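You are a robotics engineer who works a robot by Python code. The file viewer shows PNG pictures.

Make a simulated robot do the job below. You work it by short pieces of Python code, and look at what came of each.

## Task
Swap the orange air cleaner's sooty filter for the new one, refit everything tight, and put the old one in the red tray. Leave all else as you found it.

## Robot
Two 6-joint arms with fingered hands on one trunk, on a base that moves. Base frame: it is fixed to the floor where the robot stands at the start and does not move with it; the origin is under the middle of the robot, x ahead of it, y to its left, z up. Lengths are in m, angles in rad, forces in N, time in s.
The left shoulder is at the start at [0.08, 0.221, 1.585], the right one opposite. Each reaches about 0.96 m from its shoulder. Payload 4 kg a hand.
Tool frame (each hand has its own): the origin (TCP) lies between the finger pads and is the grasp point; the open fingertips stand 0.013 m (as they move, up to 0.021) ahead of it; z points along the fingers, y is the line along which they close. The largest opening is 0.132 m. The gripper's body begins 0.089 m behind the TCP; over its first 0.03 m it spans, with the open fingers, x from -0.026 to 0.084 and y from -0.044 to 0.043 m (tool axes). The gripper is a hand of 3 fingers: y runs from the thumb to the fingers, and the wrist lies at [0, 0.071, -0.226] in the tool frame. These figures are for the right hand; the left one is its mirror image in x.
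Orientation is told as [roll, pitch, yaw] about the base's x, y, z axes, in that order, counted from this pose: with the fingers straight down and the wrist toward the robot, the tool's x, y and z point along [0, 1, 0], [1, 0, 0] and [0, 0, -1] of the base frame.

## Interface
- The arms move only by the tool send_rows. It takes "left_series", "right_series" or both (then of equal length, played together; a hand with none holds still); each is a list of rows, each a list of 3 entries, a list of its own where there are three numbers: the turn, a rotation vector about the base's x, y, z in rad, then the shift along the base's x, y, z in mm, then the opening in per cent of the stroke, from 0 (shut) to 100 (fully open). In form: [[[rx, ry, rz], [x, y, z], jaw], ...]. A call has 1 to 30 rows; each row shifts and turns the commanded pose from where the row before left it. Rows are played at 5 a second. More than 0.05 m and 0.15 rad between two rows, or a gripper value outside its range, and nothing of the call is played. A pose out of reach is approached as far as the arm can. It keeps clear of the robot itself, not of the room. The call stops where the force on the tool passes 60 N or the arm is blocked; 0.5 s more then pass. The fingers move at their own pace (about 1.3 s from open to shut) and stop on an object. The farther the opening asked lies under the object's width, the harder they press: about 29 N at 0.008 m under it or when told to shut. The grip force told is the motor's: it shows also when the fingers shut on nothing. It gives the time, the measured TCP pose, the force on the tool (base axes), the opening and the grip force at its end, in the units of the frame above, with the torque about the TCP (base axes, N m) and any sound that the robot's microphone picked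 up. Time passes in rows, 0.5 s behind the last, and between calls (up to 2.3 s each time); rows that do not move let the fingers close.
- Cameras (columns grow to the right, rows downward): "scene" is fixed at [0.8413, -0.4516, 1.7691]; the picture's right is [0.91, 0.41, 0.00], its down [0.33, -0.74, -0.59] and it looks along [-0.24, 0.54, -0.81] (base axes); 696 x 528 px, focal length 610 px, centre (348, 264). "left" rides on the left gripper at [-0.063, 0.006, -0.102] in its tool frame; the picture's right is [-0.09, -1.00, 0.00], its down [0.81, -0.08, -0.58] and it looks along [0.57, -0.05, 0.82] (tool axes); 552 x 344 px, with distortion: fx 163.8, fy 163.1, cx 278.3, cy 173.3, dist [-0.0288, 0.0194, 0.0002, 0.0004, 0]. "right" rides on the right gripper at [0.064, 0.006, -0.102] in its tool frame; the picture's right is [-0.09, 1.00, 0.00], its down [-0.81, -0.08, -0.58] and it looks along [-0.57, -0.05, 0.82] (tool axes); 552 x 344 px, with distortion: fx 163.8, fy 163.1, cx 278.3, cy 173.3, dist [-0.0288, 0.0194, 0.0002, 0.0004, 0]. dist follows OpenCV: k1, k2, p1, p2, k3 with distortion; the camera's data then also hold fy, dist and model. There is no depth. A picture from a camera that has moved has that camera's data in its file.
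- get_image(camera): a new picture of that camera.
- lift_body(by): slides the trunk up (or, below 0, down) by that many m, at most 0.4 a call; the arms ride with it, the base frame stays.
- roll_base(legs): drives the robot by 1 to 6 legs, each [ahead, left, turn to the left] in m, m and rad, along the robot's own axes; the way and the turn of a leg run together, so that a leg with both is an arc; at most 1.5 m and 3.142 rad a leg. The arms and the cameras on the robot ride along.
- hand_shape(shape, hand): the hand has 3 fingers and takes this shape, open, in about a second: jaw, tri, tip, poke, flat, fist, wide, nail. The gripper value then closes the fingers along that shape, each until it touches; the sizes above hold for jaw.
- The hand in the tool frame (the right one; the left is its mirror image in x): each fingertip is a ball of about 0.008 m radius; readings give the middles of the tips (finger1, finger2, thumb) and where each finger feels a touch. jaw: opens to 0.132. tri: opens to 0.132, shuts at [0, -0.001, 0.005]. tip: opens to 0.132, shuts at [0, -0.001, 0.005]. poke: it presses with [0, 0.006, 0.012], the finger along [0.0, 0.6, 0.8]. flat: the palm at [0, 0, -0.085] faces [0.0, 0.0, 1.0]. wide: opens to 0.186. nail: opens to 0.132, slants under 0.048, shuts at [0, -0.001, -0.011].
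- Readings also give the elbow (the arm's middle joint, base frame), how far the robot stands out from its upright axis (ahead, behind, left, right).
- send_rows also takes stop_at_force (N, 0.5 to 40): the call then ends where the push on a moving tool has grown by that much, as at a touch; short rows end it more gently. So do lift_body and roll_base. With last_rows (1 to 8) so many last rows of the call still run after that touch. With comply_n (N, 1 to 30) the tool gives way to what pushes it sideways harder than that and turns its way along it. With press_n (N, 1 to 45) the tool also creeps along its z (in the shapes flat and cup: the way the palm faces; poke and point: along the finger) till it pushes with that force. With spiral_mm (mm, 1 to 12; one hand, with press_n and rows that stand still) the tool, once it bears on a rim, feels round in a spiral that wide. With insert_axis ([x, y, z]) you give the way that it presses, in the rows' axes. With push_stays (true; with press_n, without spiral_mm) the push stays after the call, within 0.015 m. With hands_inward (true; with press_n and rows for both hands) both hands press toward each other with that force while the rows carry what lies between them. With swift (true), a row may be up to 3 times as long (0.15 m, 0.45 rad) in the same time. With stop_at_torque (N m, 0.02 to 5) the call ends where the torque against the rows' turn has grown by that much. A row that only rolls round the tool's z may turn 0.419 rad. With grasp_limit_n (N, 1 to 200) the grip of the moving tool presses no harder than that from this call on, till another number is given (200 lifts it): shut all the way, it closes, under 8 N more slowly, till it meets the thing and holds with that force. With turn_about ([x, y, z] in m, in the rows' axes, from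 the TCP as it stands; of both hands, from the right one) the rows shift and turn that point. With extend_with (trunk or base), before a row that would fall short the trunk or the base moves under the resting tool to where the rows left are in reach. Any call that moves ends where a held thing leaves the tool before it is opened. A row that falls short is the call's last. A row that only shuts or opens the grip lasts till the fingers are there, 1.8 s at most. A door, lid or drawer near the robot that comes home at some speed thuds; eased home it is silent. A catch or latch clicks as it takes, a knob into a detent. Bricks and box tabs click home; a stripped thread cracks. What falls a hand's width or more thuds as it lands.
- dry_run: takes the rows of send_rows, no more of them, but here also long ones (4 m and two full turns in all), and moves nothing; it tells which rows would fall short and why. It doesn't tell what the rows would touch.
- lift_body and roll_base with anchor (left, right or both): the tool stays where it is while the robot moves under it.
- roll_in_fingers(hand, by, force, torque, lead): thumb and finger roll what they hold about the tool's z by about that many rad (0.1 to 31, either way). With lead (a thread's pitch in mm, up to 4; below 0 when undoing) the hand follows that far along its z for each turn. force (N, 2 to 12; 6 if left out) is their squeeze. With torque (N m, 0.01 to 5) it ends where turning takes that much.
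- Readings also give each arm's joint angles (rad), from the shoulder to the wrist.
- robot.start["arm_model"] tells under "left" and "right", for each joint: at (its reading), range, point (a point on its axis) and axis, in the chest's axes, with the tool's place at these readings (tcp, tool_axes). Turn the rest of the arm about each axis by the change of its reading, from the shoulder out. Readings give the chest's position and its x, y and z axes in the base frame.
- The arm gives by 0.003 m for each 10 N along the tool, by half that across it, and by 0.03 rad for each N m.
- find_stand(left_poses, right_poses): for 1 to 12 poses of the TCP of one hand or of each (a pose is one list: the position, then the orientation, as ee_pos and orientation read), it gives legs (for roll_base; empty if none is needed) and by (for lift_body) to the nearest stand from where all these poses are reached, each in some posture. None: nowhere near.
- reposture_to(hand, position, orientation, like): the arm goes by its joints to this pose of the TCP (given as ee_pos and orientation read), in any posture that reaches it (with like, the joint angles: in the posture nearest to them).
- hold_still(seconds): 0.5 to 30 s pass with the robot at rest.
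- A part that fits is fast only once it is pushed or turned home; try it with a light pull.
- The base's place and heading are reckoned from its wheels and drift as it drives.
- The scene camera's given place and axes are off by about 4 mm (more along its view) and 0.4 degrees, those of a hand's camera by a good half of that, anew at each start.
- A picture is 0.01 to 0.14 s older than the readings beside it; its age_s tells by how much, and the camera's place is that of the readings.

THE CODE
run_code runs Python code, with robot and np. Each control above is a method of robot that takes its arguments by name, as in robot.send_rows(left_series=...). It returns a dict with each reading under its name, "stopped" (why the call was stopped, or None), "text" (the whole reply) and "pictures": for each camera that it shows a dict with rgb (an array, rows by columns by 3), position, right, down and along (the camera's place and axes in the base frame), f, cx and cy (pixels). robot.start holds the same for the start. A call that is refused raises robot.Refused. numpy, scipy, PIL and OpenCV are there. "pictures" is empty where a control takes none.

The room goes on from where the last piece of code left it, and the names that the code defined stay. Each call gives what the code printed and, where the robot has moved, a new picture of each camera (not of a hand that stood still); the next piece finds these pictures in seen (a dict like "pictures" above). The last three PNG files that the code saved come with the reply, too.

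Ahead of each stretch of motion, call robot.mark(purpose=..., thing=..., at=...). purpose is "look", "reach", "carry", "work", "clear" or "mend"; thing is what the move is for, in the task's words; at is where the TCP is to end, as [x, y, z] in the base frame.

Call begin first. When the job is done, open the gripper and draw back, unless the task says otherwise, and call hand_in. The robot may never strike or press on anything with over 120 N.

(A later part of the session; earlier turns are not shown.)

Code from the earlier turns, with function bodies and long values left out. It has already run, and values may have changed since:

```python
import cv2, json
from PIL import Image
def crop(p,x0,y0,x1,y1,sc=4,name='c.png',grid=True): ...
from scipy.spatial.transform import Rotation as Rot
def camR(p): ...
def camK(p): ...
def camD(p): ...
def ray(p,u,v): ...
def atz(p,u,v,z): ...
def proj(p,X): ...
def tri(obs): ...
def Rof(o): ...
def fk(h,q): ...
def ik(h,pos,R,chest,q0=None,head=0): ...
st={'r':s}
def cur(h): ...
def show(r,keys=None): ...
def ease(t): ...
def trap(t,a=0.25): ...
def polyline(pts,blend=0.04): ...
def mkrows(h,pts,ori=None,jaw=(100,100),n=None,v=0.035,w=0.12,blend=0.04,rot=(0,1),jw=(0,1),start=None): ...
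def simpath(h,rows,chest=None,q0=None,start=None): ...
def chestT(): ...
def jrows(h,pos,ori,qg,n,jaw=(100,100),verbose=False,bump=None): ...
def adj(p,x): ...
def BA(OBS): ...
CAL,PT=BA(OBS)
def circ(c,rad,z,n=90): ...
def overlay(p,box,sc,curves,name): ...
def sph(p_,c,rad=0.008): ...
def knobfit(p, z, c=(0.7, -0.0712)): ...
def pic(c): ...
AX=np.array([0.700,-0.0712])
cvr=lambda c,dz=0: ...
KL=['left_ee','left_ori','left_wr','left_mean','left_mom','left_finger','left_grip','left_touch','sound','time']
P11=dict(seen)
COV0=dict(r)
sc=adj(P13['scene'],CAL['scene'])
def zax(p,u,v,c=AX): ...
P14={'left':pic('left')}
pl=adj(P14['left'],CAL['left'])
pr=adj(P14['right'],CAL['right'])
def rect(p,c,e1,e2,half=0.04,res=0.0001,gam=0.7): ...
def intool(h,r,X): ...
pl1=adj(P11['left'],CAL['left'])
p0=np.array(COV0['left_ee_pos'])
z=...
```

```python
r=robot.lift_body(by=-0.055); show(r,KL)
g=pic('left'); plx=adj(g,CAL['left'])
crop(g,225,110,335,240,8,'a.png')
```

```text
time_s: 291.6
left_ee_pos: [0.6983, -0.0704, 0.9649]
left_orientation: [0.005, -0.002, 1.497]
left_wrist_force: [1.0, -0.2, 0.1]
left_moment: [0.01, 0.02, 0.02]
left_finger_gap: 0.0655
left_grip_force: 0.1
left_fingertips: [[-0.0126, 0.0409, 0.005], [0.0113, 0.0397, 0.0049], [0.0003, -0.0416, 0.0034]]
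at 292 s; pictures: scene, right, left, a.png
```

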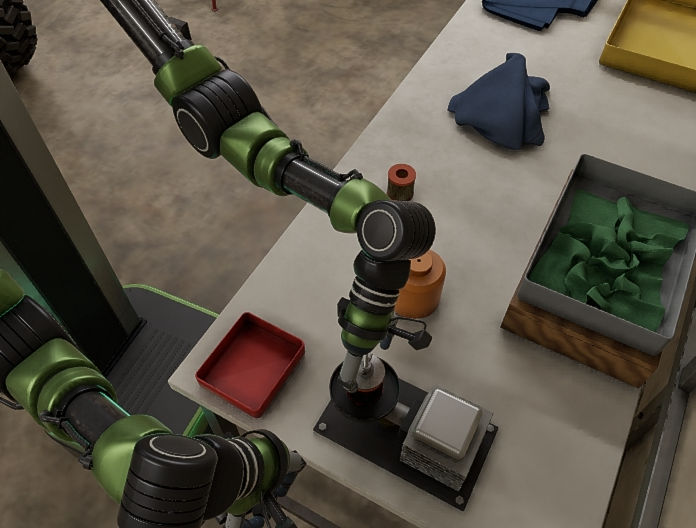

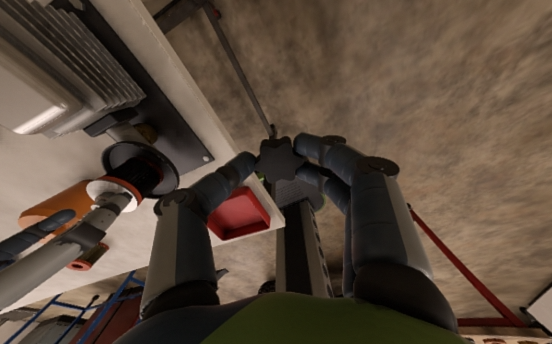

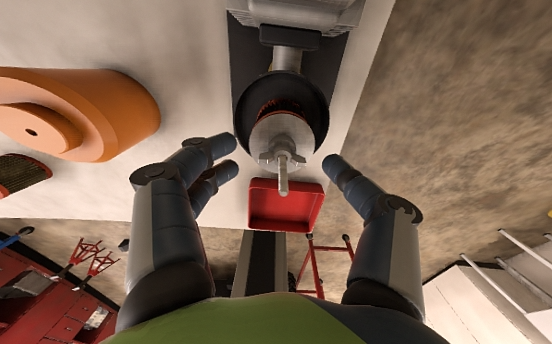

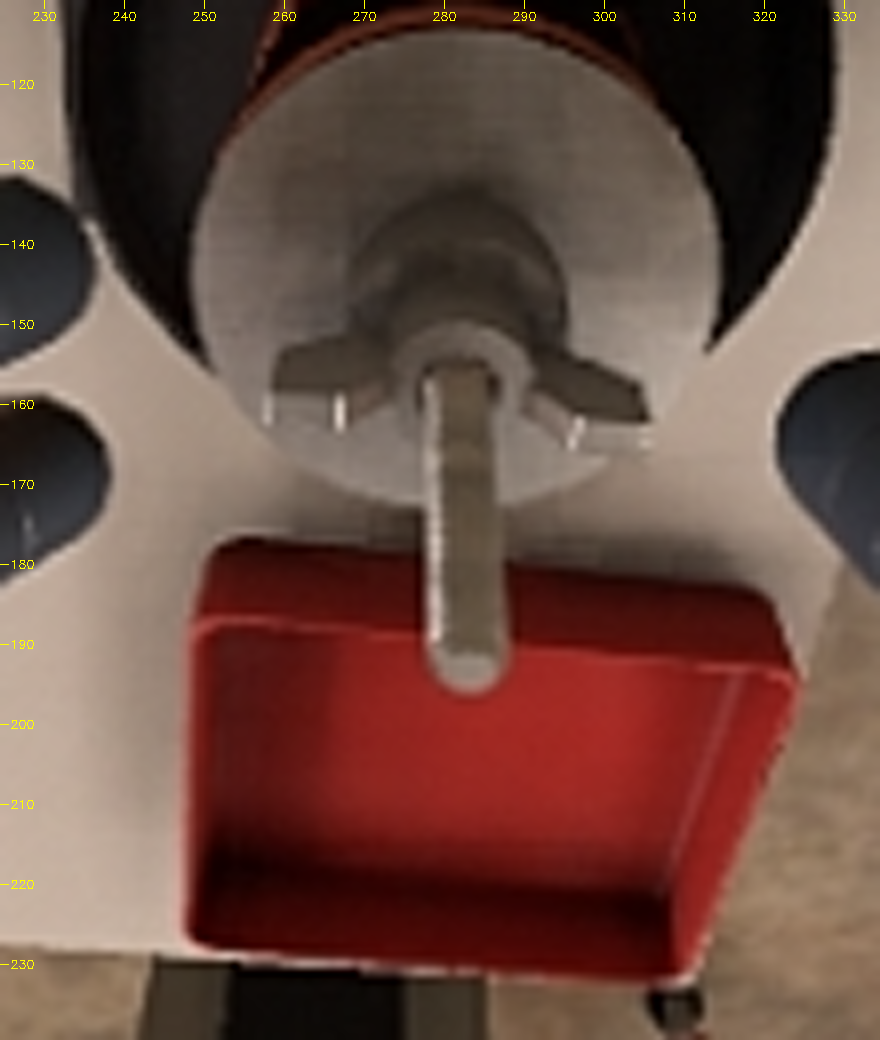

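```python
P15={'left':g}
print(tri([(plx,283.2,193.5),(pl,281.3,150.2)]),tri([(plx,282,157.7),(pl,281,132)]),tri([(plx,263,160.7),(pl,266.5,133.3)]),tri([(plx,301,164),(pl,294.7,136)]))
ds=[]
for n,(u,v),z in [('stud top',(283.2,193.5),0.9968),('nut top',(282,157.7),0.956),('w1',(263,160.7),0.965),('w2',(301,164),0.965)]:
    X=atz(plx,u,v,z); print(n,X.round(4),intool('left',st['r'],X).round(4))
r=robot.send_rows(left_series=[[[-0.002,0.001,0],[-0.2,-1.3,-0.5],42],[[-0.003,0.001,0],[-0.2,-1.3,-0.5],34],[[0,0,0],[0,0,0],0]],grasp_limit_n=12); show(r,KL)
```

```text
(array([ 0.69704585, -0.07263809,  0.99585247]), [array([-0.1,  0. ]), array([ 0.1, -0. ])]) (array([ 0.697319  , -0.07275184,  0.95448475]), [array([ 0., -0.]), array([-0.,  0.])]) (array([ 0.69792746, -0.05807881,  0.96052835]), [array([-0.3, -0. ]), array([0.2, 0. ])]) (array([ 0.69596833, -0.0869284 ,  0.96130669]), [array([-0.1,  0. ]), array([ 0.1, -0. ])])
stud top [ 0.6979 -0.0726  0.9968] [ 0.0004 -0.0022 -0.0319]
nut top [ 0.6982 -0.0727  0.956 ] [-0.0001 -0.0023  0.0089]
w1 [ 0.7006 -0.0587  0.965 ] [-0.0014  0.0118 -0.0001]
w2 [ 0.6983 -0.0864  0.965 ] [-0.0012 -0.0159 -0.0001]
time_s: 294.9
left_ee_pos: [0.6987, -0.0737, 0.9641]
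left_orientation: [0.001, 0.006, 1.498]
left_wrist_force: [0.9, -0.3, -0.3]
left_moment: [0.02, -0.02, 0.01]
left_finger_gap: 0.0181
left_grip_force: 8.8
left_fingertips: [[-0.0125, 0.0105, 0.0053], [0.0126, 0.0068, 0.0036], [-0.0002, -0.0233, 0.0029]]
left_touch: [[-0.0066, 0.0063, 0.0045], [0.0052, 0.0039, 0.0044], [0.0005, -0.0167, 0.0034]]
at 295 s; pictures: scene, left
```

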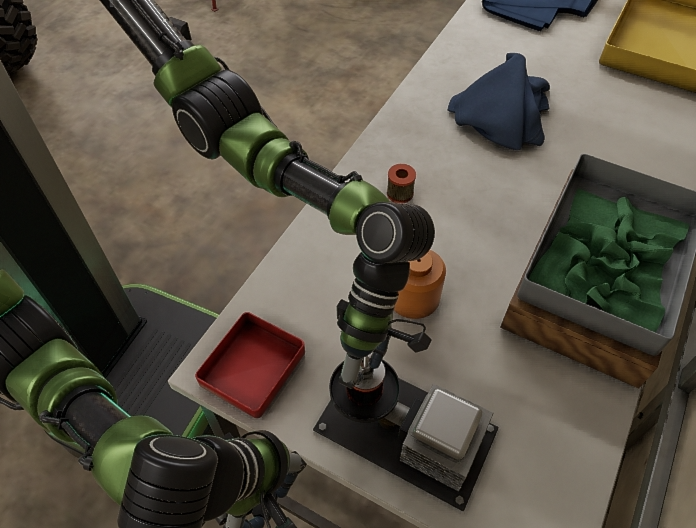

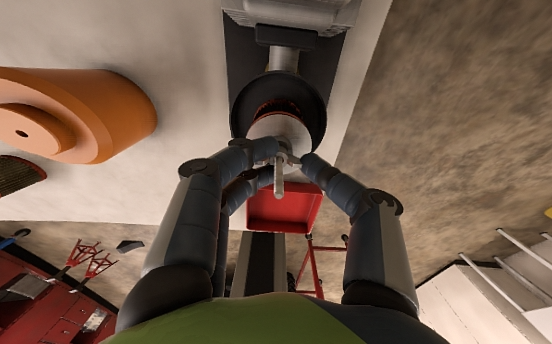

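```python
crop(seen['left'],225,110,335,220,8,'a.png')
robot.mark(purpose='work',thing="filter's wing nut",at=[0.6987,-0.0727,0.968])
KS=['left_ee','left_ori','left_wr','left_mom','left_fingert','left_grip','left_touch','sound']
r=robot.send_rows(left_series=[[[0,0,0.07],[0,0,0],0]]*2,stop_at_torque=1.0); show(r,KS)
if not r['stopped']:
    r=robot.send_rows(left_series=[[[0,0,0.07],[0,0,0],0]]*2,stop_at_torque=1.0); show(r,KS)
crop(pic('left'),225,110,335,220,8,'b.png')
```

```text
left_ee_pos: [0.7001, -0.0719, 0.9642]
left_orientation: [-0.001, 0.009, 1.635]
left_wrist_force: [3.4, -2.9, 0.2]
left_moment: [-0.01, 0.02, 0.0]
left_grip_force: 11.6
left_fingertips: [[-0.012, 0.0077, 0.0039], [0.0114, 0.0052, 0.0041], [-0.0005, -0.0201, 0.003]]
left_touch: [[-0.0065, 0.0068, 0.003], [0.0064, 0.0015, 0.0041], [-0.0003, -0.0166, 0.0014]]
left_ee_pos: [0.7002, -0.0714, 0.9638]
left_orientation: [-0.001, 0.005, 1.776]
left_wrist_force: [5.0, 2.7, 1.9]
left_moment: [0.03, 0.0, 0.11]
left_grip_force: 11.5
left_fingertips: [[-0.0115, 0.0017, 0.0013], [0.0125, 0.0063, 0.0038], [-0.0008, -0.0162, 0.0017]]
left_touch: [[-0.0065, 0.0021, 0.0041], [0.0068, 0.0028, 0.0047], [0.0025, -0.0147, 0.002]]
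at 297 s; pictures: scene, left, a.png, b.png
```

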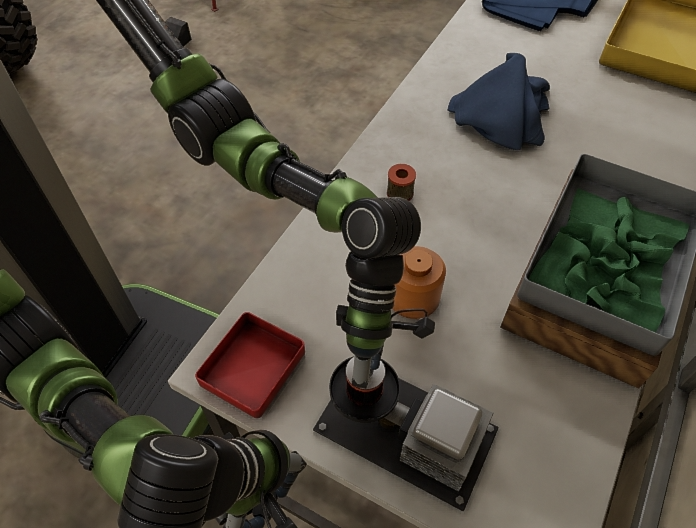

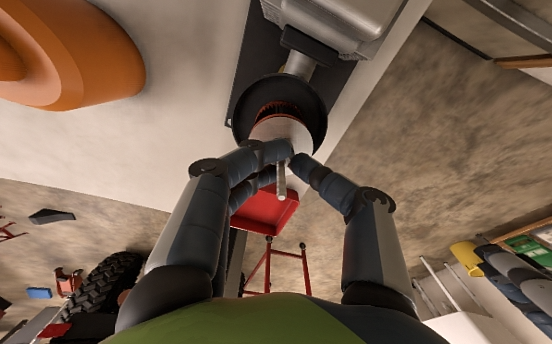

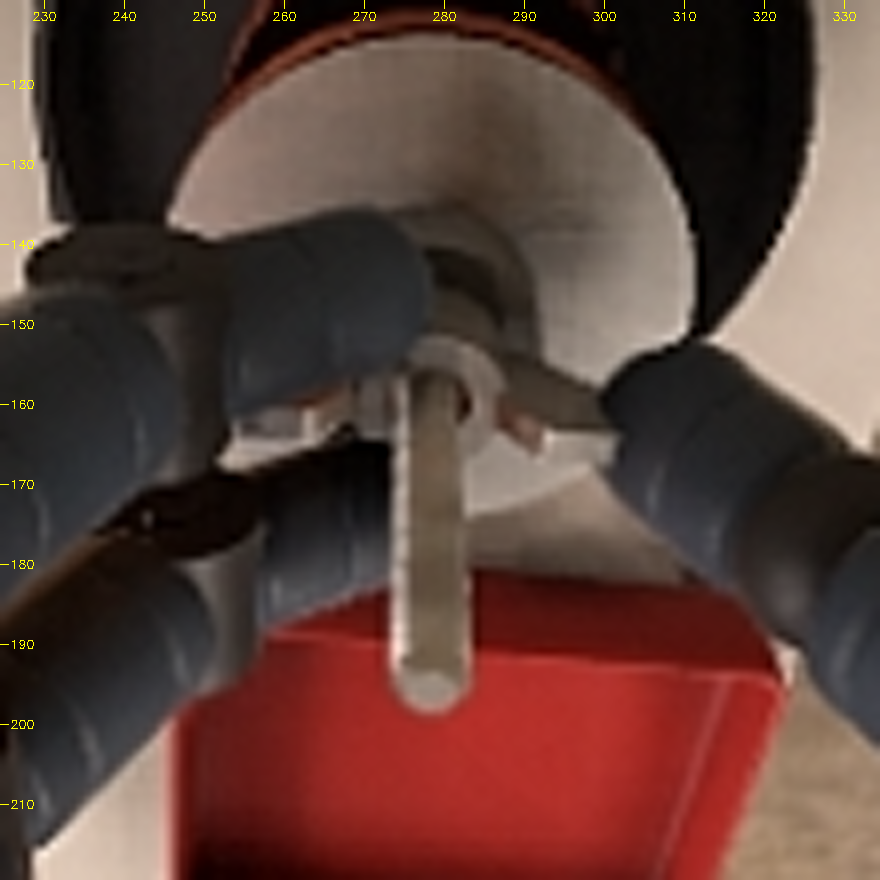

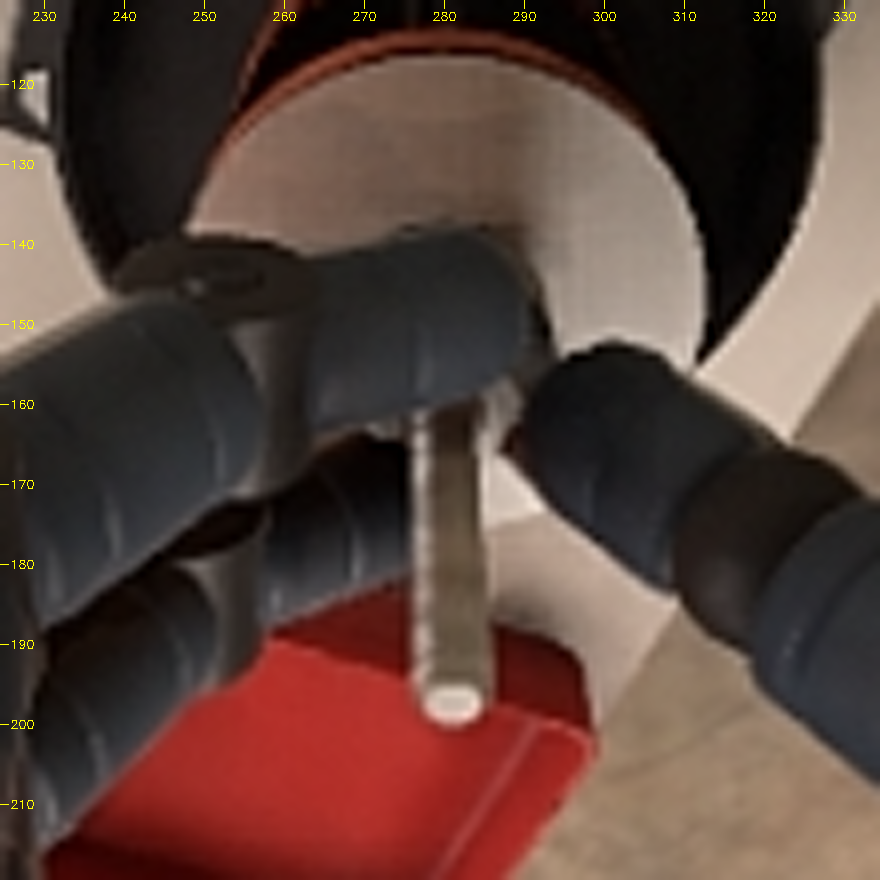

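```python
robot.mark(purpose='mend',thing="filter's wing nut",at=[0.6987,-0.0725,0.959])
rows=[[[0,0,0],[0,0,0],36],[[0,0,-0.13],[0,0.3,-2.5],36],[[0,0,-0.13],[0,0.2,-2.5],36]]
r=robot.send_rows(left_series=rows); show(r,KS)
def wingview(name='a.png',z=0.961):
    g=pic('left'); p=adj(g,CAL['left']); c=cur('left')[0]
    a=rect(p,[c[0],c[1],z],[1,0,0],[0,1,0],half=0.035)
    b=cv2.resize(g['rgb'][110:220,225:335],(700,700),interpolation=cv2.INTER_CUBIC)
    Image.fromarray(np.hstack([a[:700,:700],b])).save(name); return g
g=wingview()
```

```text
left_ee_pos: [0.6989, -0.0741, 0.9588]
left_orientation: [0.002, 0.006, 1.521]
left_wrist_force: [-0.9, -0.4, 0.0]
left_moment: [-0.02, -0.01, 0.02]
left_grip_force: 0.1
left_fingertips: [[-0.012, 0.0328, 0.0045], [0.0119, 0.0316, 0.0044], [-0.0007, -0.0337, 0.0044]]
at 299 s; pictures: scene, left, a.png
```

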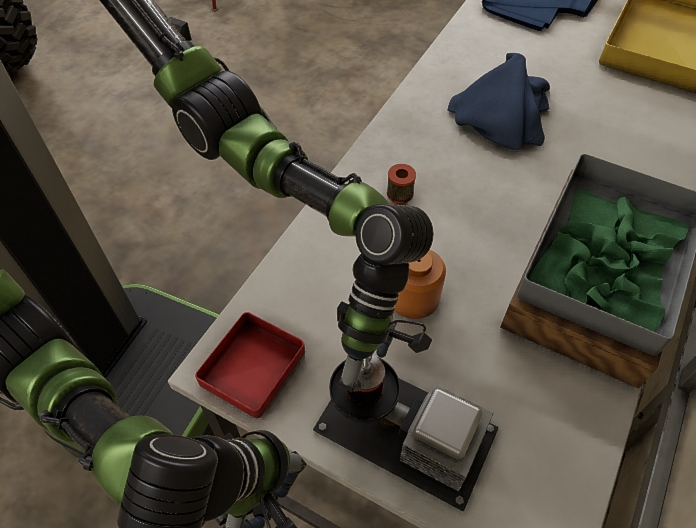

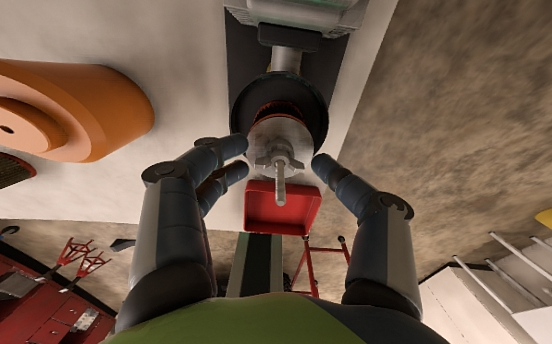

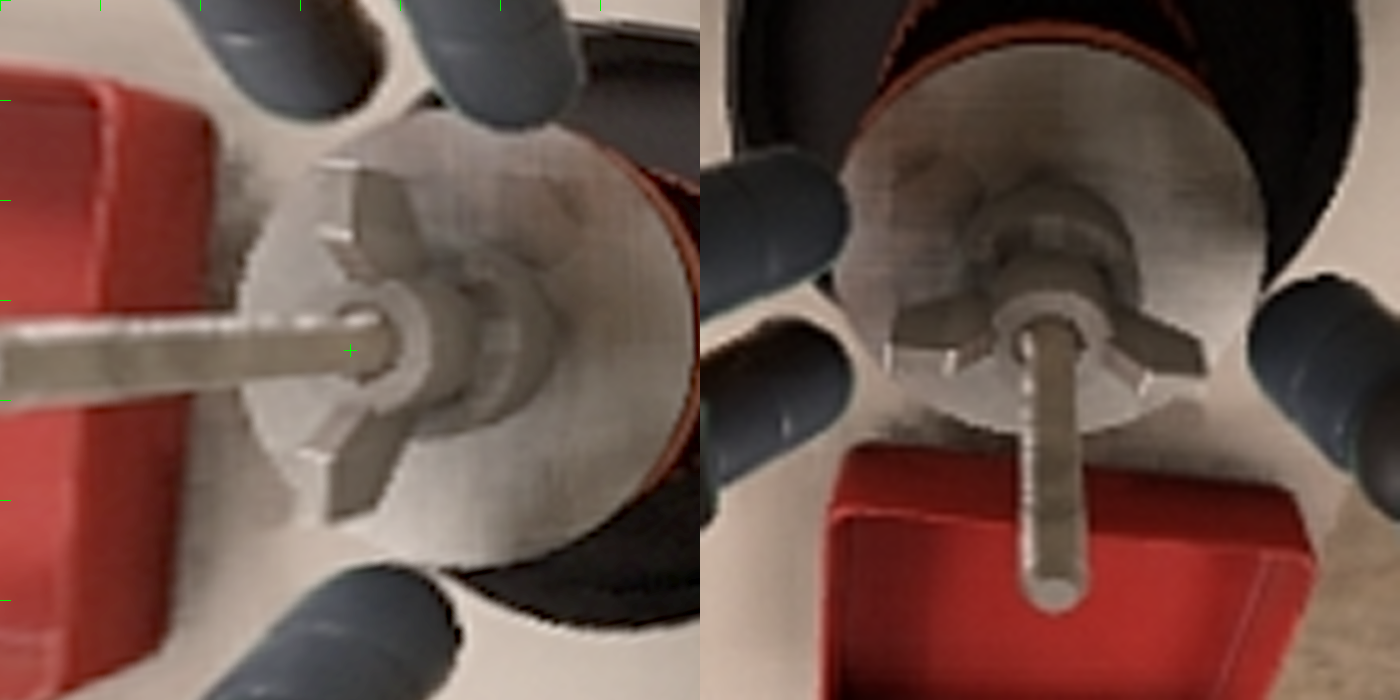

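```python
robot.mark(purpose='work',thing="filter's wing nut",at=[0.6987,-0.0727,0.965])
r=robot.send_rows(left_series=[[[0,0,0],[0,0.7,0.5],25],[[0,0,0],[0,0,0],0]]+[[[0,0,0.08],[0,0,0],0]]*3,grasp_limit_n=20,stop_at_torque=1.0); show(r,KS)
g=wingview()
```

```text
left_ee_pos: [0.6986, -0.0705, 0.96]
left_orientation: [0.004, 0.003, 1.765]
left_wrist_force: [4.1, 3.4, -0.4]
left_moment: [0.21, 0.18, 0.25]
left_grip_force: 19.2
left_fingertips: [[-0.0128, 0.0085, 0.0047], [0.0117, 0.0079, 0.0056], [0.0005, -0.0178, 0.0009]]
left_touch: [[-0.0073, 0.0082, 0.0104], [0.0072, 0.0061, 0.0123], [0.003, -0.0171, 0.0012]]
at 303 s; pictures: scene, left, a.png
```

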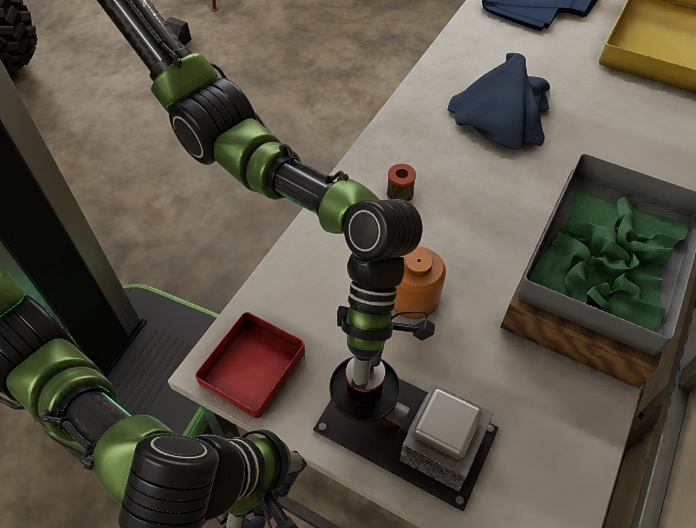

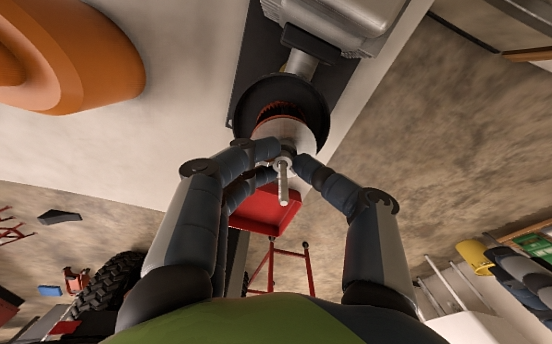

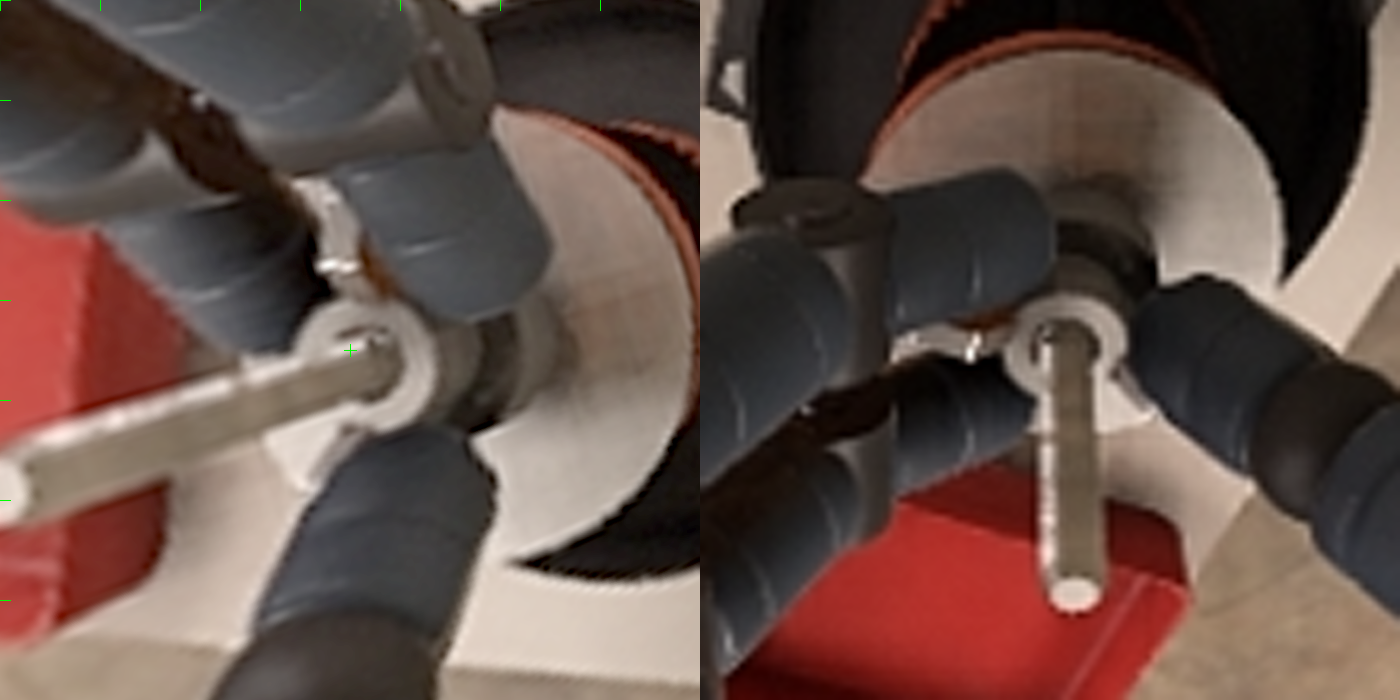

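```python
r=robot.send_rows(left_series=[[[0,0,0.08],[0,-0.2,0.3],0]]*3,grasp_limit_n=12,stop_at_torque=1.0); show(r,KS)
g=wingview('a.png')
if not r['stopped']:
    r=robot.send_rows(left_series=[[[0,0,0.11],[0,0,0.1],0]]*4,stop_at_torque=1.0); show(r,KS)
    g=wingview('b.png')
```

```text
left_ee_pos: [0.7013, -0.0686, 0.9598]
left_orientation: [0.005, 0.003, 1.997]
left_wrist_force: [6.7, 8.3, 0.0]
left_moment: [-0.01, 0.13, -0.18]
left_grip_force: 12.0
left_fingertips: [[-0.0125, 0.0049, 0.0034], [0.0115, 0.009, 0.0057], [0.0003, -0.0148, 0.0018]]
left_touch: [[-0.0074, 0.0102, -0.001], [0.0082, 0.0063, 0.0121], [0.0013, -0.0133, 0.0079]]
left_ee_pos: [0.702, -0.0636, 0.9605]
left_orientation: [0.003, 0.002, 2.433]
left_wrist_force: [7.8, 15.0, 0.2]
left_moment: [-0.04, 0.14, -0.16]
left_grip_force: 11.9
left_fingertips: [[-0.0124, 0.001, 0.001], [0.0115, 0.009, 0.0057], [0.0003, -0.0148, 0.0018]]
left_touch: [[-0.008, 0.006, -0.0021], [0.0105, 0.0081, 0.0133], [0.0036, -0.0084, 0.0017]]
at 305 s; pictures: scene, left, a.png, b.png
```

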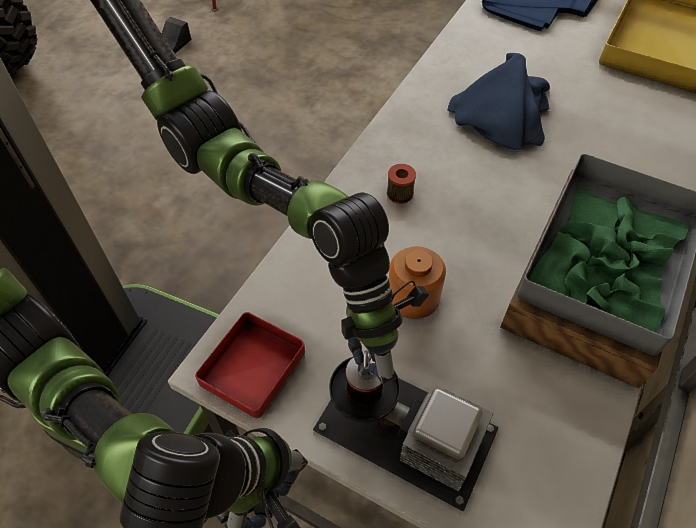

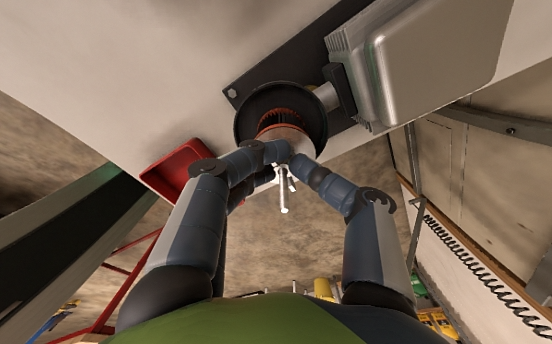

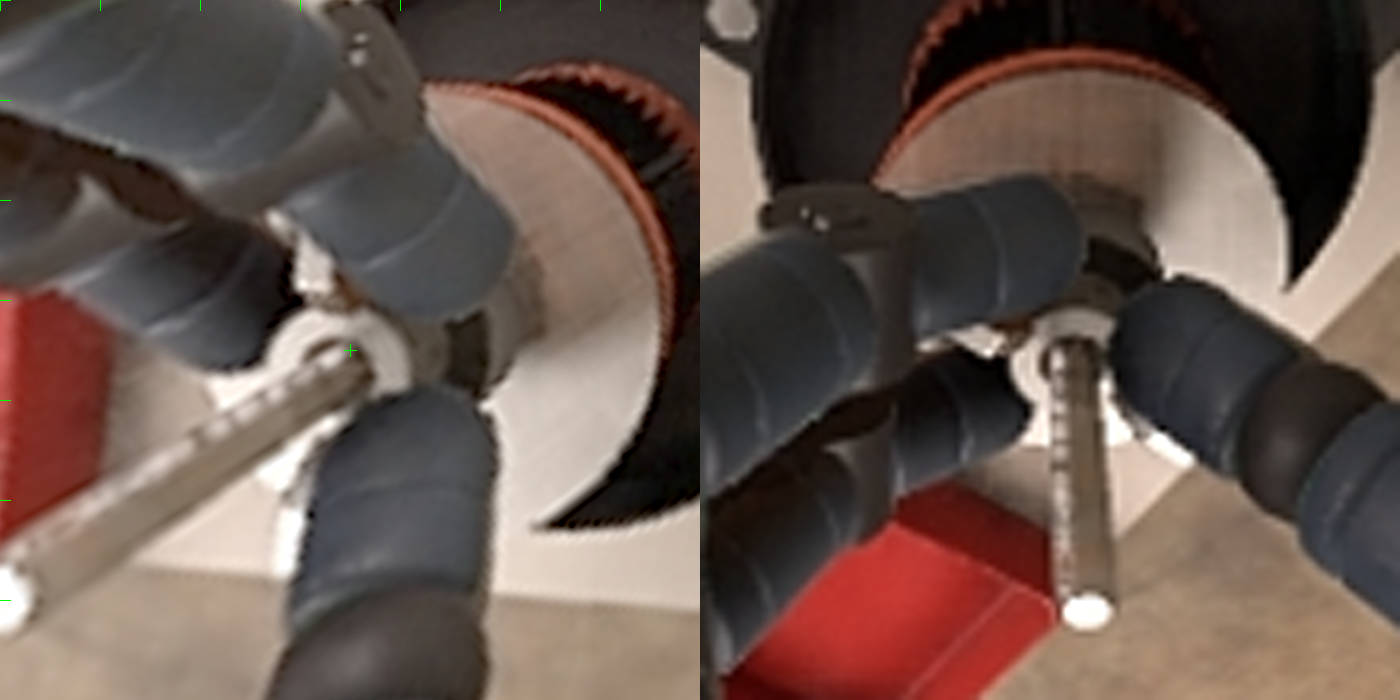

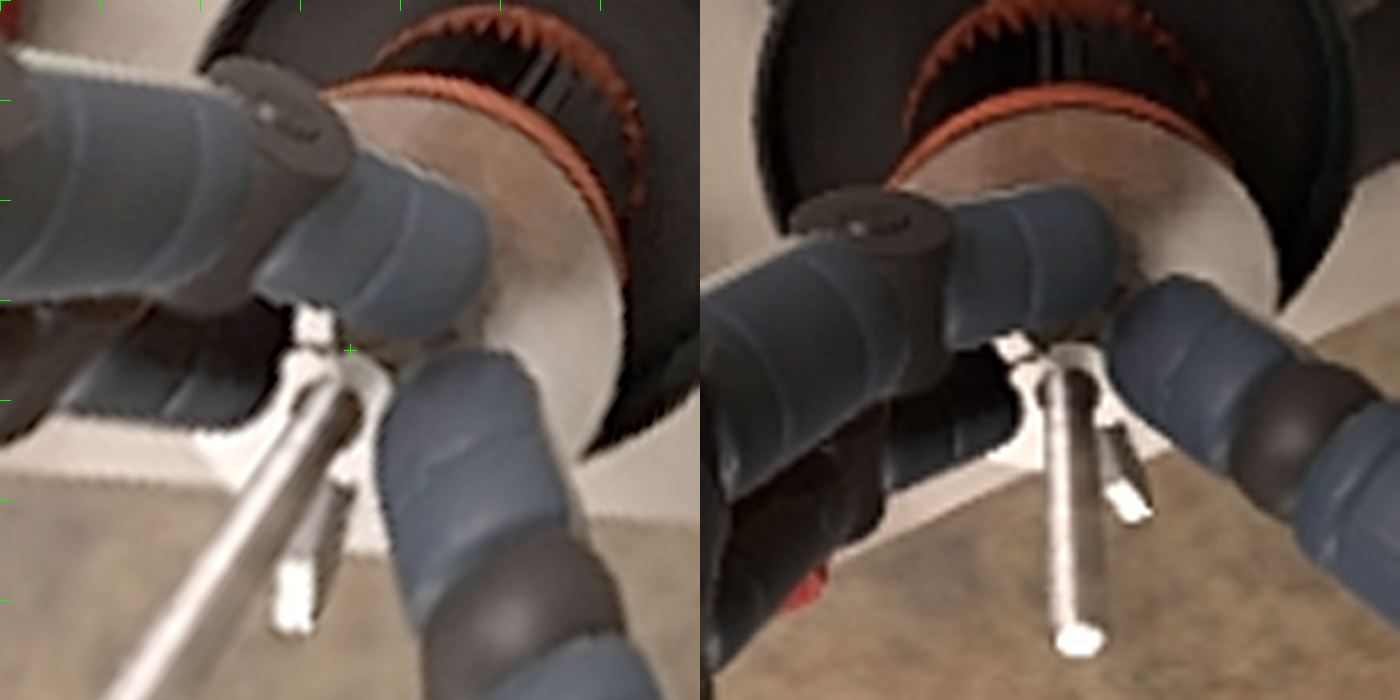

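```python
robot.mark(purpose='mend',thing="filter's wing nut",at=[0.694,-0.070,0.962])
r=robot.send_rows(left_series=[[[0,0,0],[0,0,0],38]]); show(r,KS+['chest','heading'])
g=wingview('a.png',z=0.965)
```

```text
left_ee_pos: [0.7031, -0.062, 0.9604]
left_orientation: [0.001, 0.003, 2.437]
left_wrist_force: [0.7, 0.5, -0.5]
left_moment: [0.0, -0.06, 0.02]
left_grip_force: 0.1
left_fingertips: [[-0.0126, 0.0333, 0.0043], [0.0114, 0.0333, 0.0058], [0.0004, -0.0338, 0.0039]]
robot x, y, heading: [-0.0002, 0.0012, 0.0]
chest position: [0.0039, -0.0009, 1.3803]
chest axes: [[1.0, -0.0001, -0.0035], [0.0001, 1.0, 0.001], [0.0035, -0.001, 1.0]]
at 308 s; pictures: scene, left, a.png
```

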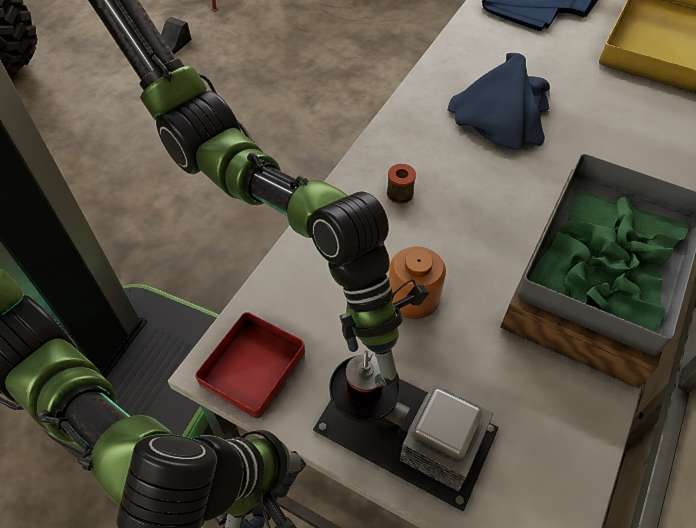

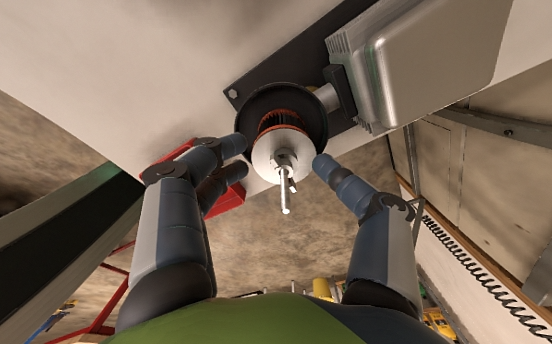

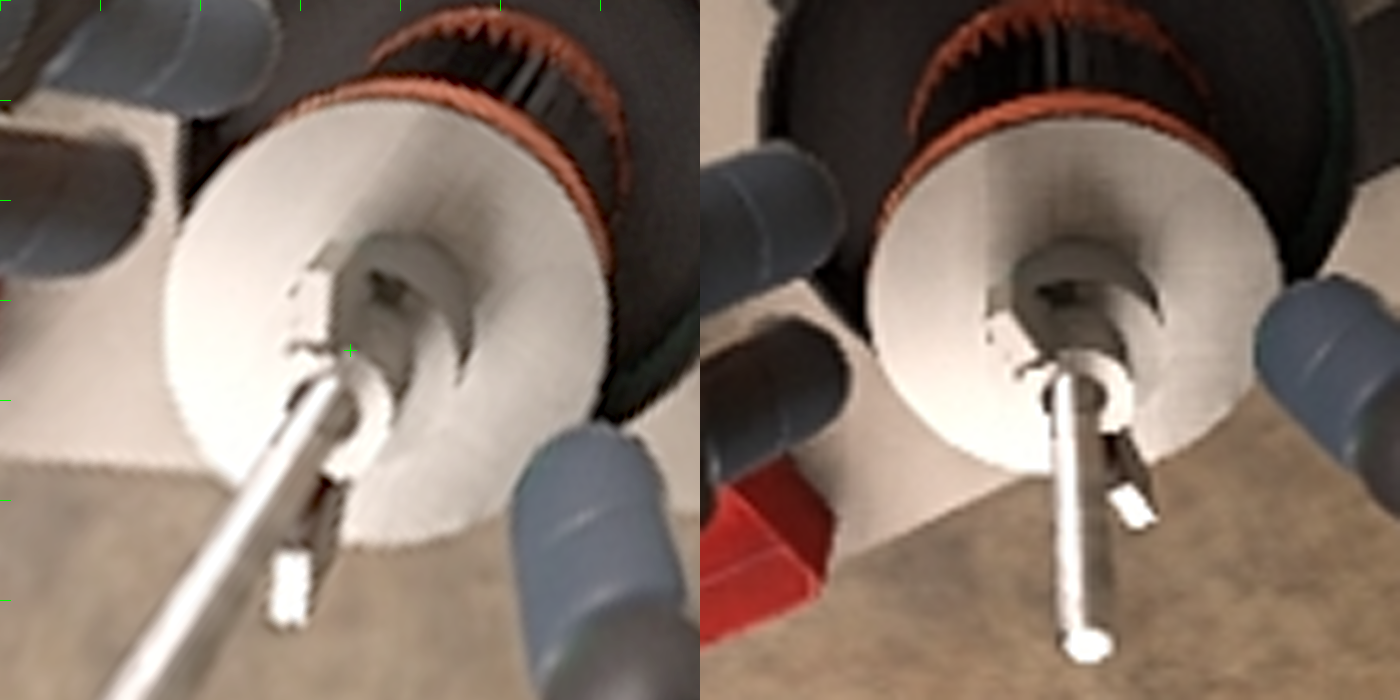

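```python
AL=np.array([0.6985,-0.0722])
def tx(y): return np.array([-np.sin(y),np.cos(y)])
def ty(y): return np.array([np.cos(y),np.sin(y)])
yaw=1.15
rows=mkrows('left',[np.r_[AL+0.006*tx(yaw),0.962]],[0,0,yaw],jaw=38,n=12)
print(max(np.linalg.norm(x[0]) for x in rows),robot.dry_run(left_series=rows)['text'].split('\n')[0])
r=robot.send_rows(left_series=rows+[[[0,0,0],[0,0,0],0]],grasp_limit_n=15); show(r,KS)
g=wingview('a.png',z=0.965)
```

```text
0.1430002037043993 every row is in reach
left_ee_pos: [0.6897, -0.08, 0.9618]
left_orientation: [0.002, -0.002, 1.155]
left_wrist_force: [0.7, 2.1, 1.5]
left_moment: [0.04, -0.05, 0.02]
left_grip_force: 12.0
left_fingertips: [[-0.0122, 0.024, 0.0047], [0.0119, 0.0053, 0.0045], [0.0001, -0.0018, 0.0031]]
left_touch: [[-0.0102, 0.021, 0.0087], -, -]
at 314 s; pictures: scene, left, a.png
```

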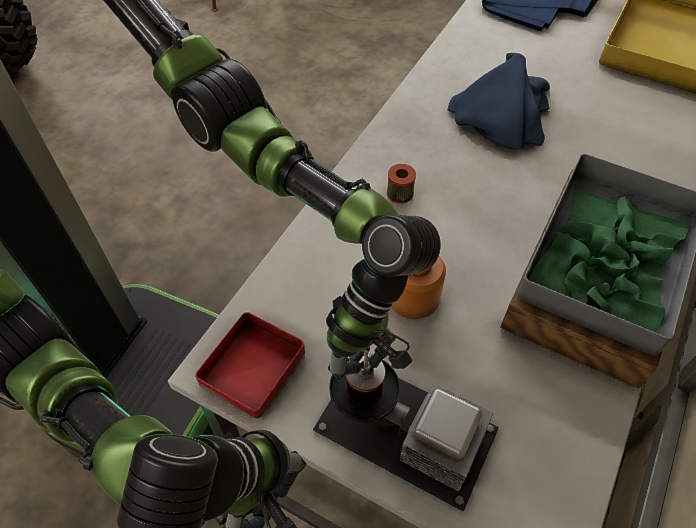

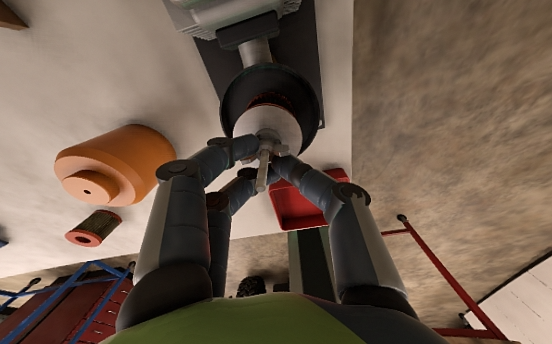

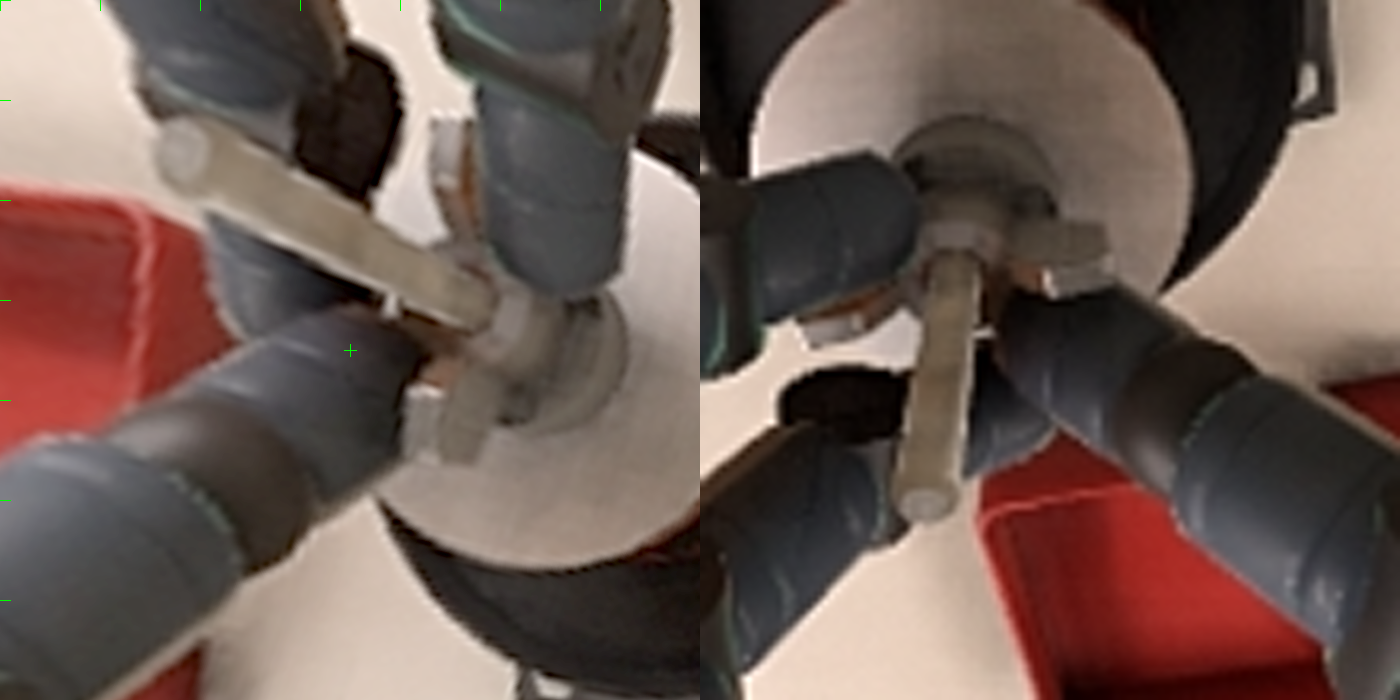

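```python
robot.mark(purpose='work',thing="filter's wing nut",at=[0.698,-0.08,0.962])
off=np.array([0.0086,0.0062,0])
r=robot.send_rows(left_series=[[[0,0,0.07],[0,0,0],0]]*4,turn_about=off.tolist(),stop_at_torque=1.0); show(r,KS)
g=wingview('a.png',z=0.965)
```

```text
left_ee_pos: [0.6919, -0.083, 0.963]
left_orientation: [-0.001, 0.001, 1.425]
left_wrist_force: [1.9, -0.8, 0.6]
left_moment: [0.03, -0.07, -0.36]
left_grip_force: 14.5
left_fingertips: [[-0.0122, 0.0233, 0.0049], [0.013, 0.0039, 0.004], [-0.0002, -0.0015, 0.0023]]
left_touch: [[-0.0066, 0.024, 0.0079], -, [-0.0014, -0.0008, 0.0036]]
at 315 s; pictures: scene, left, a.png
```

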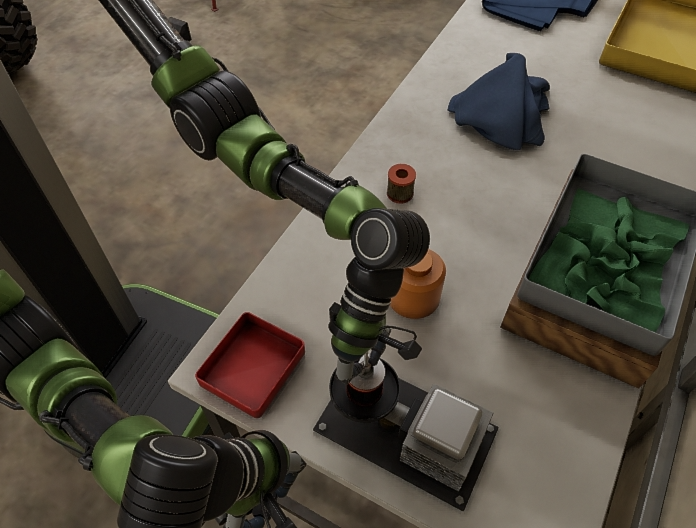

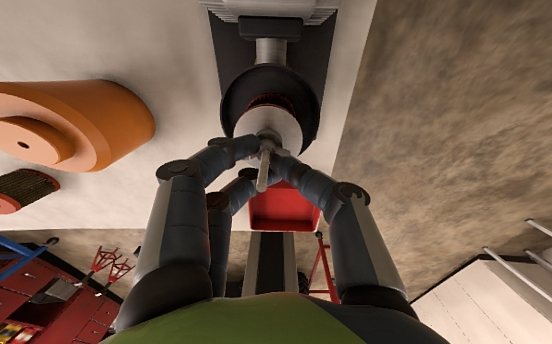

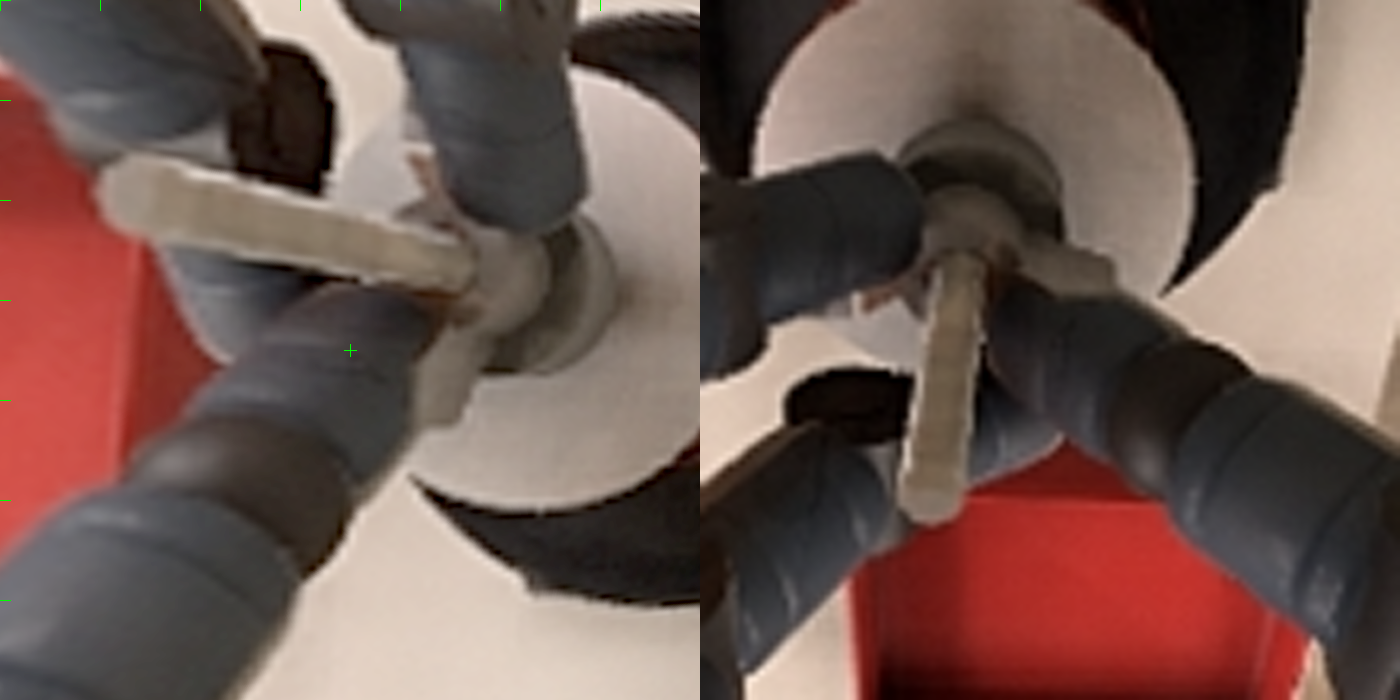

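```python
def rz(v,a): return Rot.from_euler('z',a).apply(v)
off=rz(off,0.28)
for k in range(3):
    r=robot.send_rows(left_series=[[[0,0,0.05],[0,0,0],0]]*2,turn_about=off.tolist()); show(r,KS); off=rz(off,0.1)
    if r['stopped'] or abs(r['left_moment'][2])>0.9 or abs(r['left_moment'][2])<0.15: break
g=wingview('a.png',z=0.965)
```

```text
left_ee_pos: [0.6912, -0.0844, 0.961]
left_orientation: [-0.002, 0.002, 1.516]
left_wrist_force: [4.2, -0.5, 0.1]
left_moment: [0.04, -0.09, -0.4]
left_grip_force: 15.3
left_fingertips: [[-0.0122, 0.0233, 0.0049], [0.013, 0.0039, 0.004], [-0.0002, -0.0015, 0.0023]]
left_touch: [[-0.0069, 0.024, 0.0069], -, -]
left_ee_pos: [0.6929, -0.0829, 0.9624]
left_orientation: [0.0, -0.001, 1.622]
left_wrist_force: [5.5, -0.8, -0.4]
left_moment: [0.06, -0.06, -0.33]
left_grip_force: 14.2
left_fingertips: [[-0.0122, 0.0233, 0.0049], [0.013, 0.0039, 0.004], [-0.0002, -0.0015, 0.0023]]
left_touch: [[-0.0066, 0.023, 0.007], -, -]
left_ee_pos: [0.6935, -0.0841, 0.9612]
left_orientation: [0.004, 0.001, 1.721]
left_wrist_force: [3.9, -1.7, 0.7]
left_moment: [0.04, -0.05, -0.2]
left_grip_force: 14.6
left_fingertips: [[-0.012, 0.0216, 0.0055], [0.013, 0.0039, 0.004], [-0.0002, -0.0015, 0.0023]]
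left_touch: [[-0.0076, 0.022, 0.0079], -, -]
at 318 s; pictures: scene, left, a.png
```

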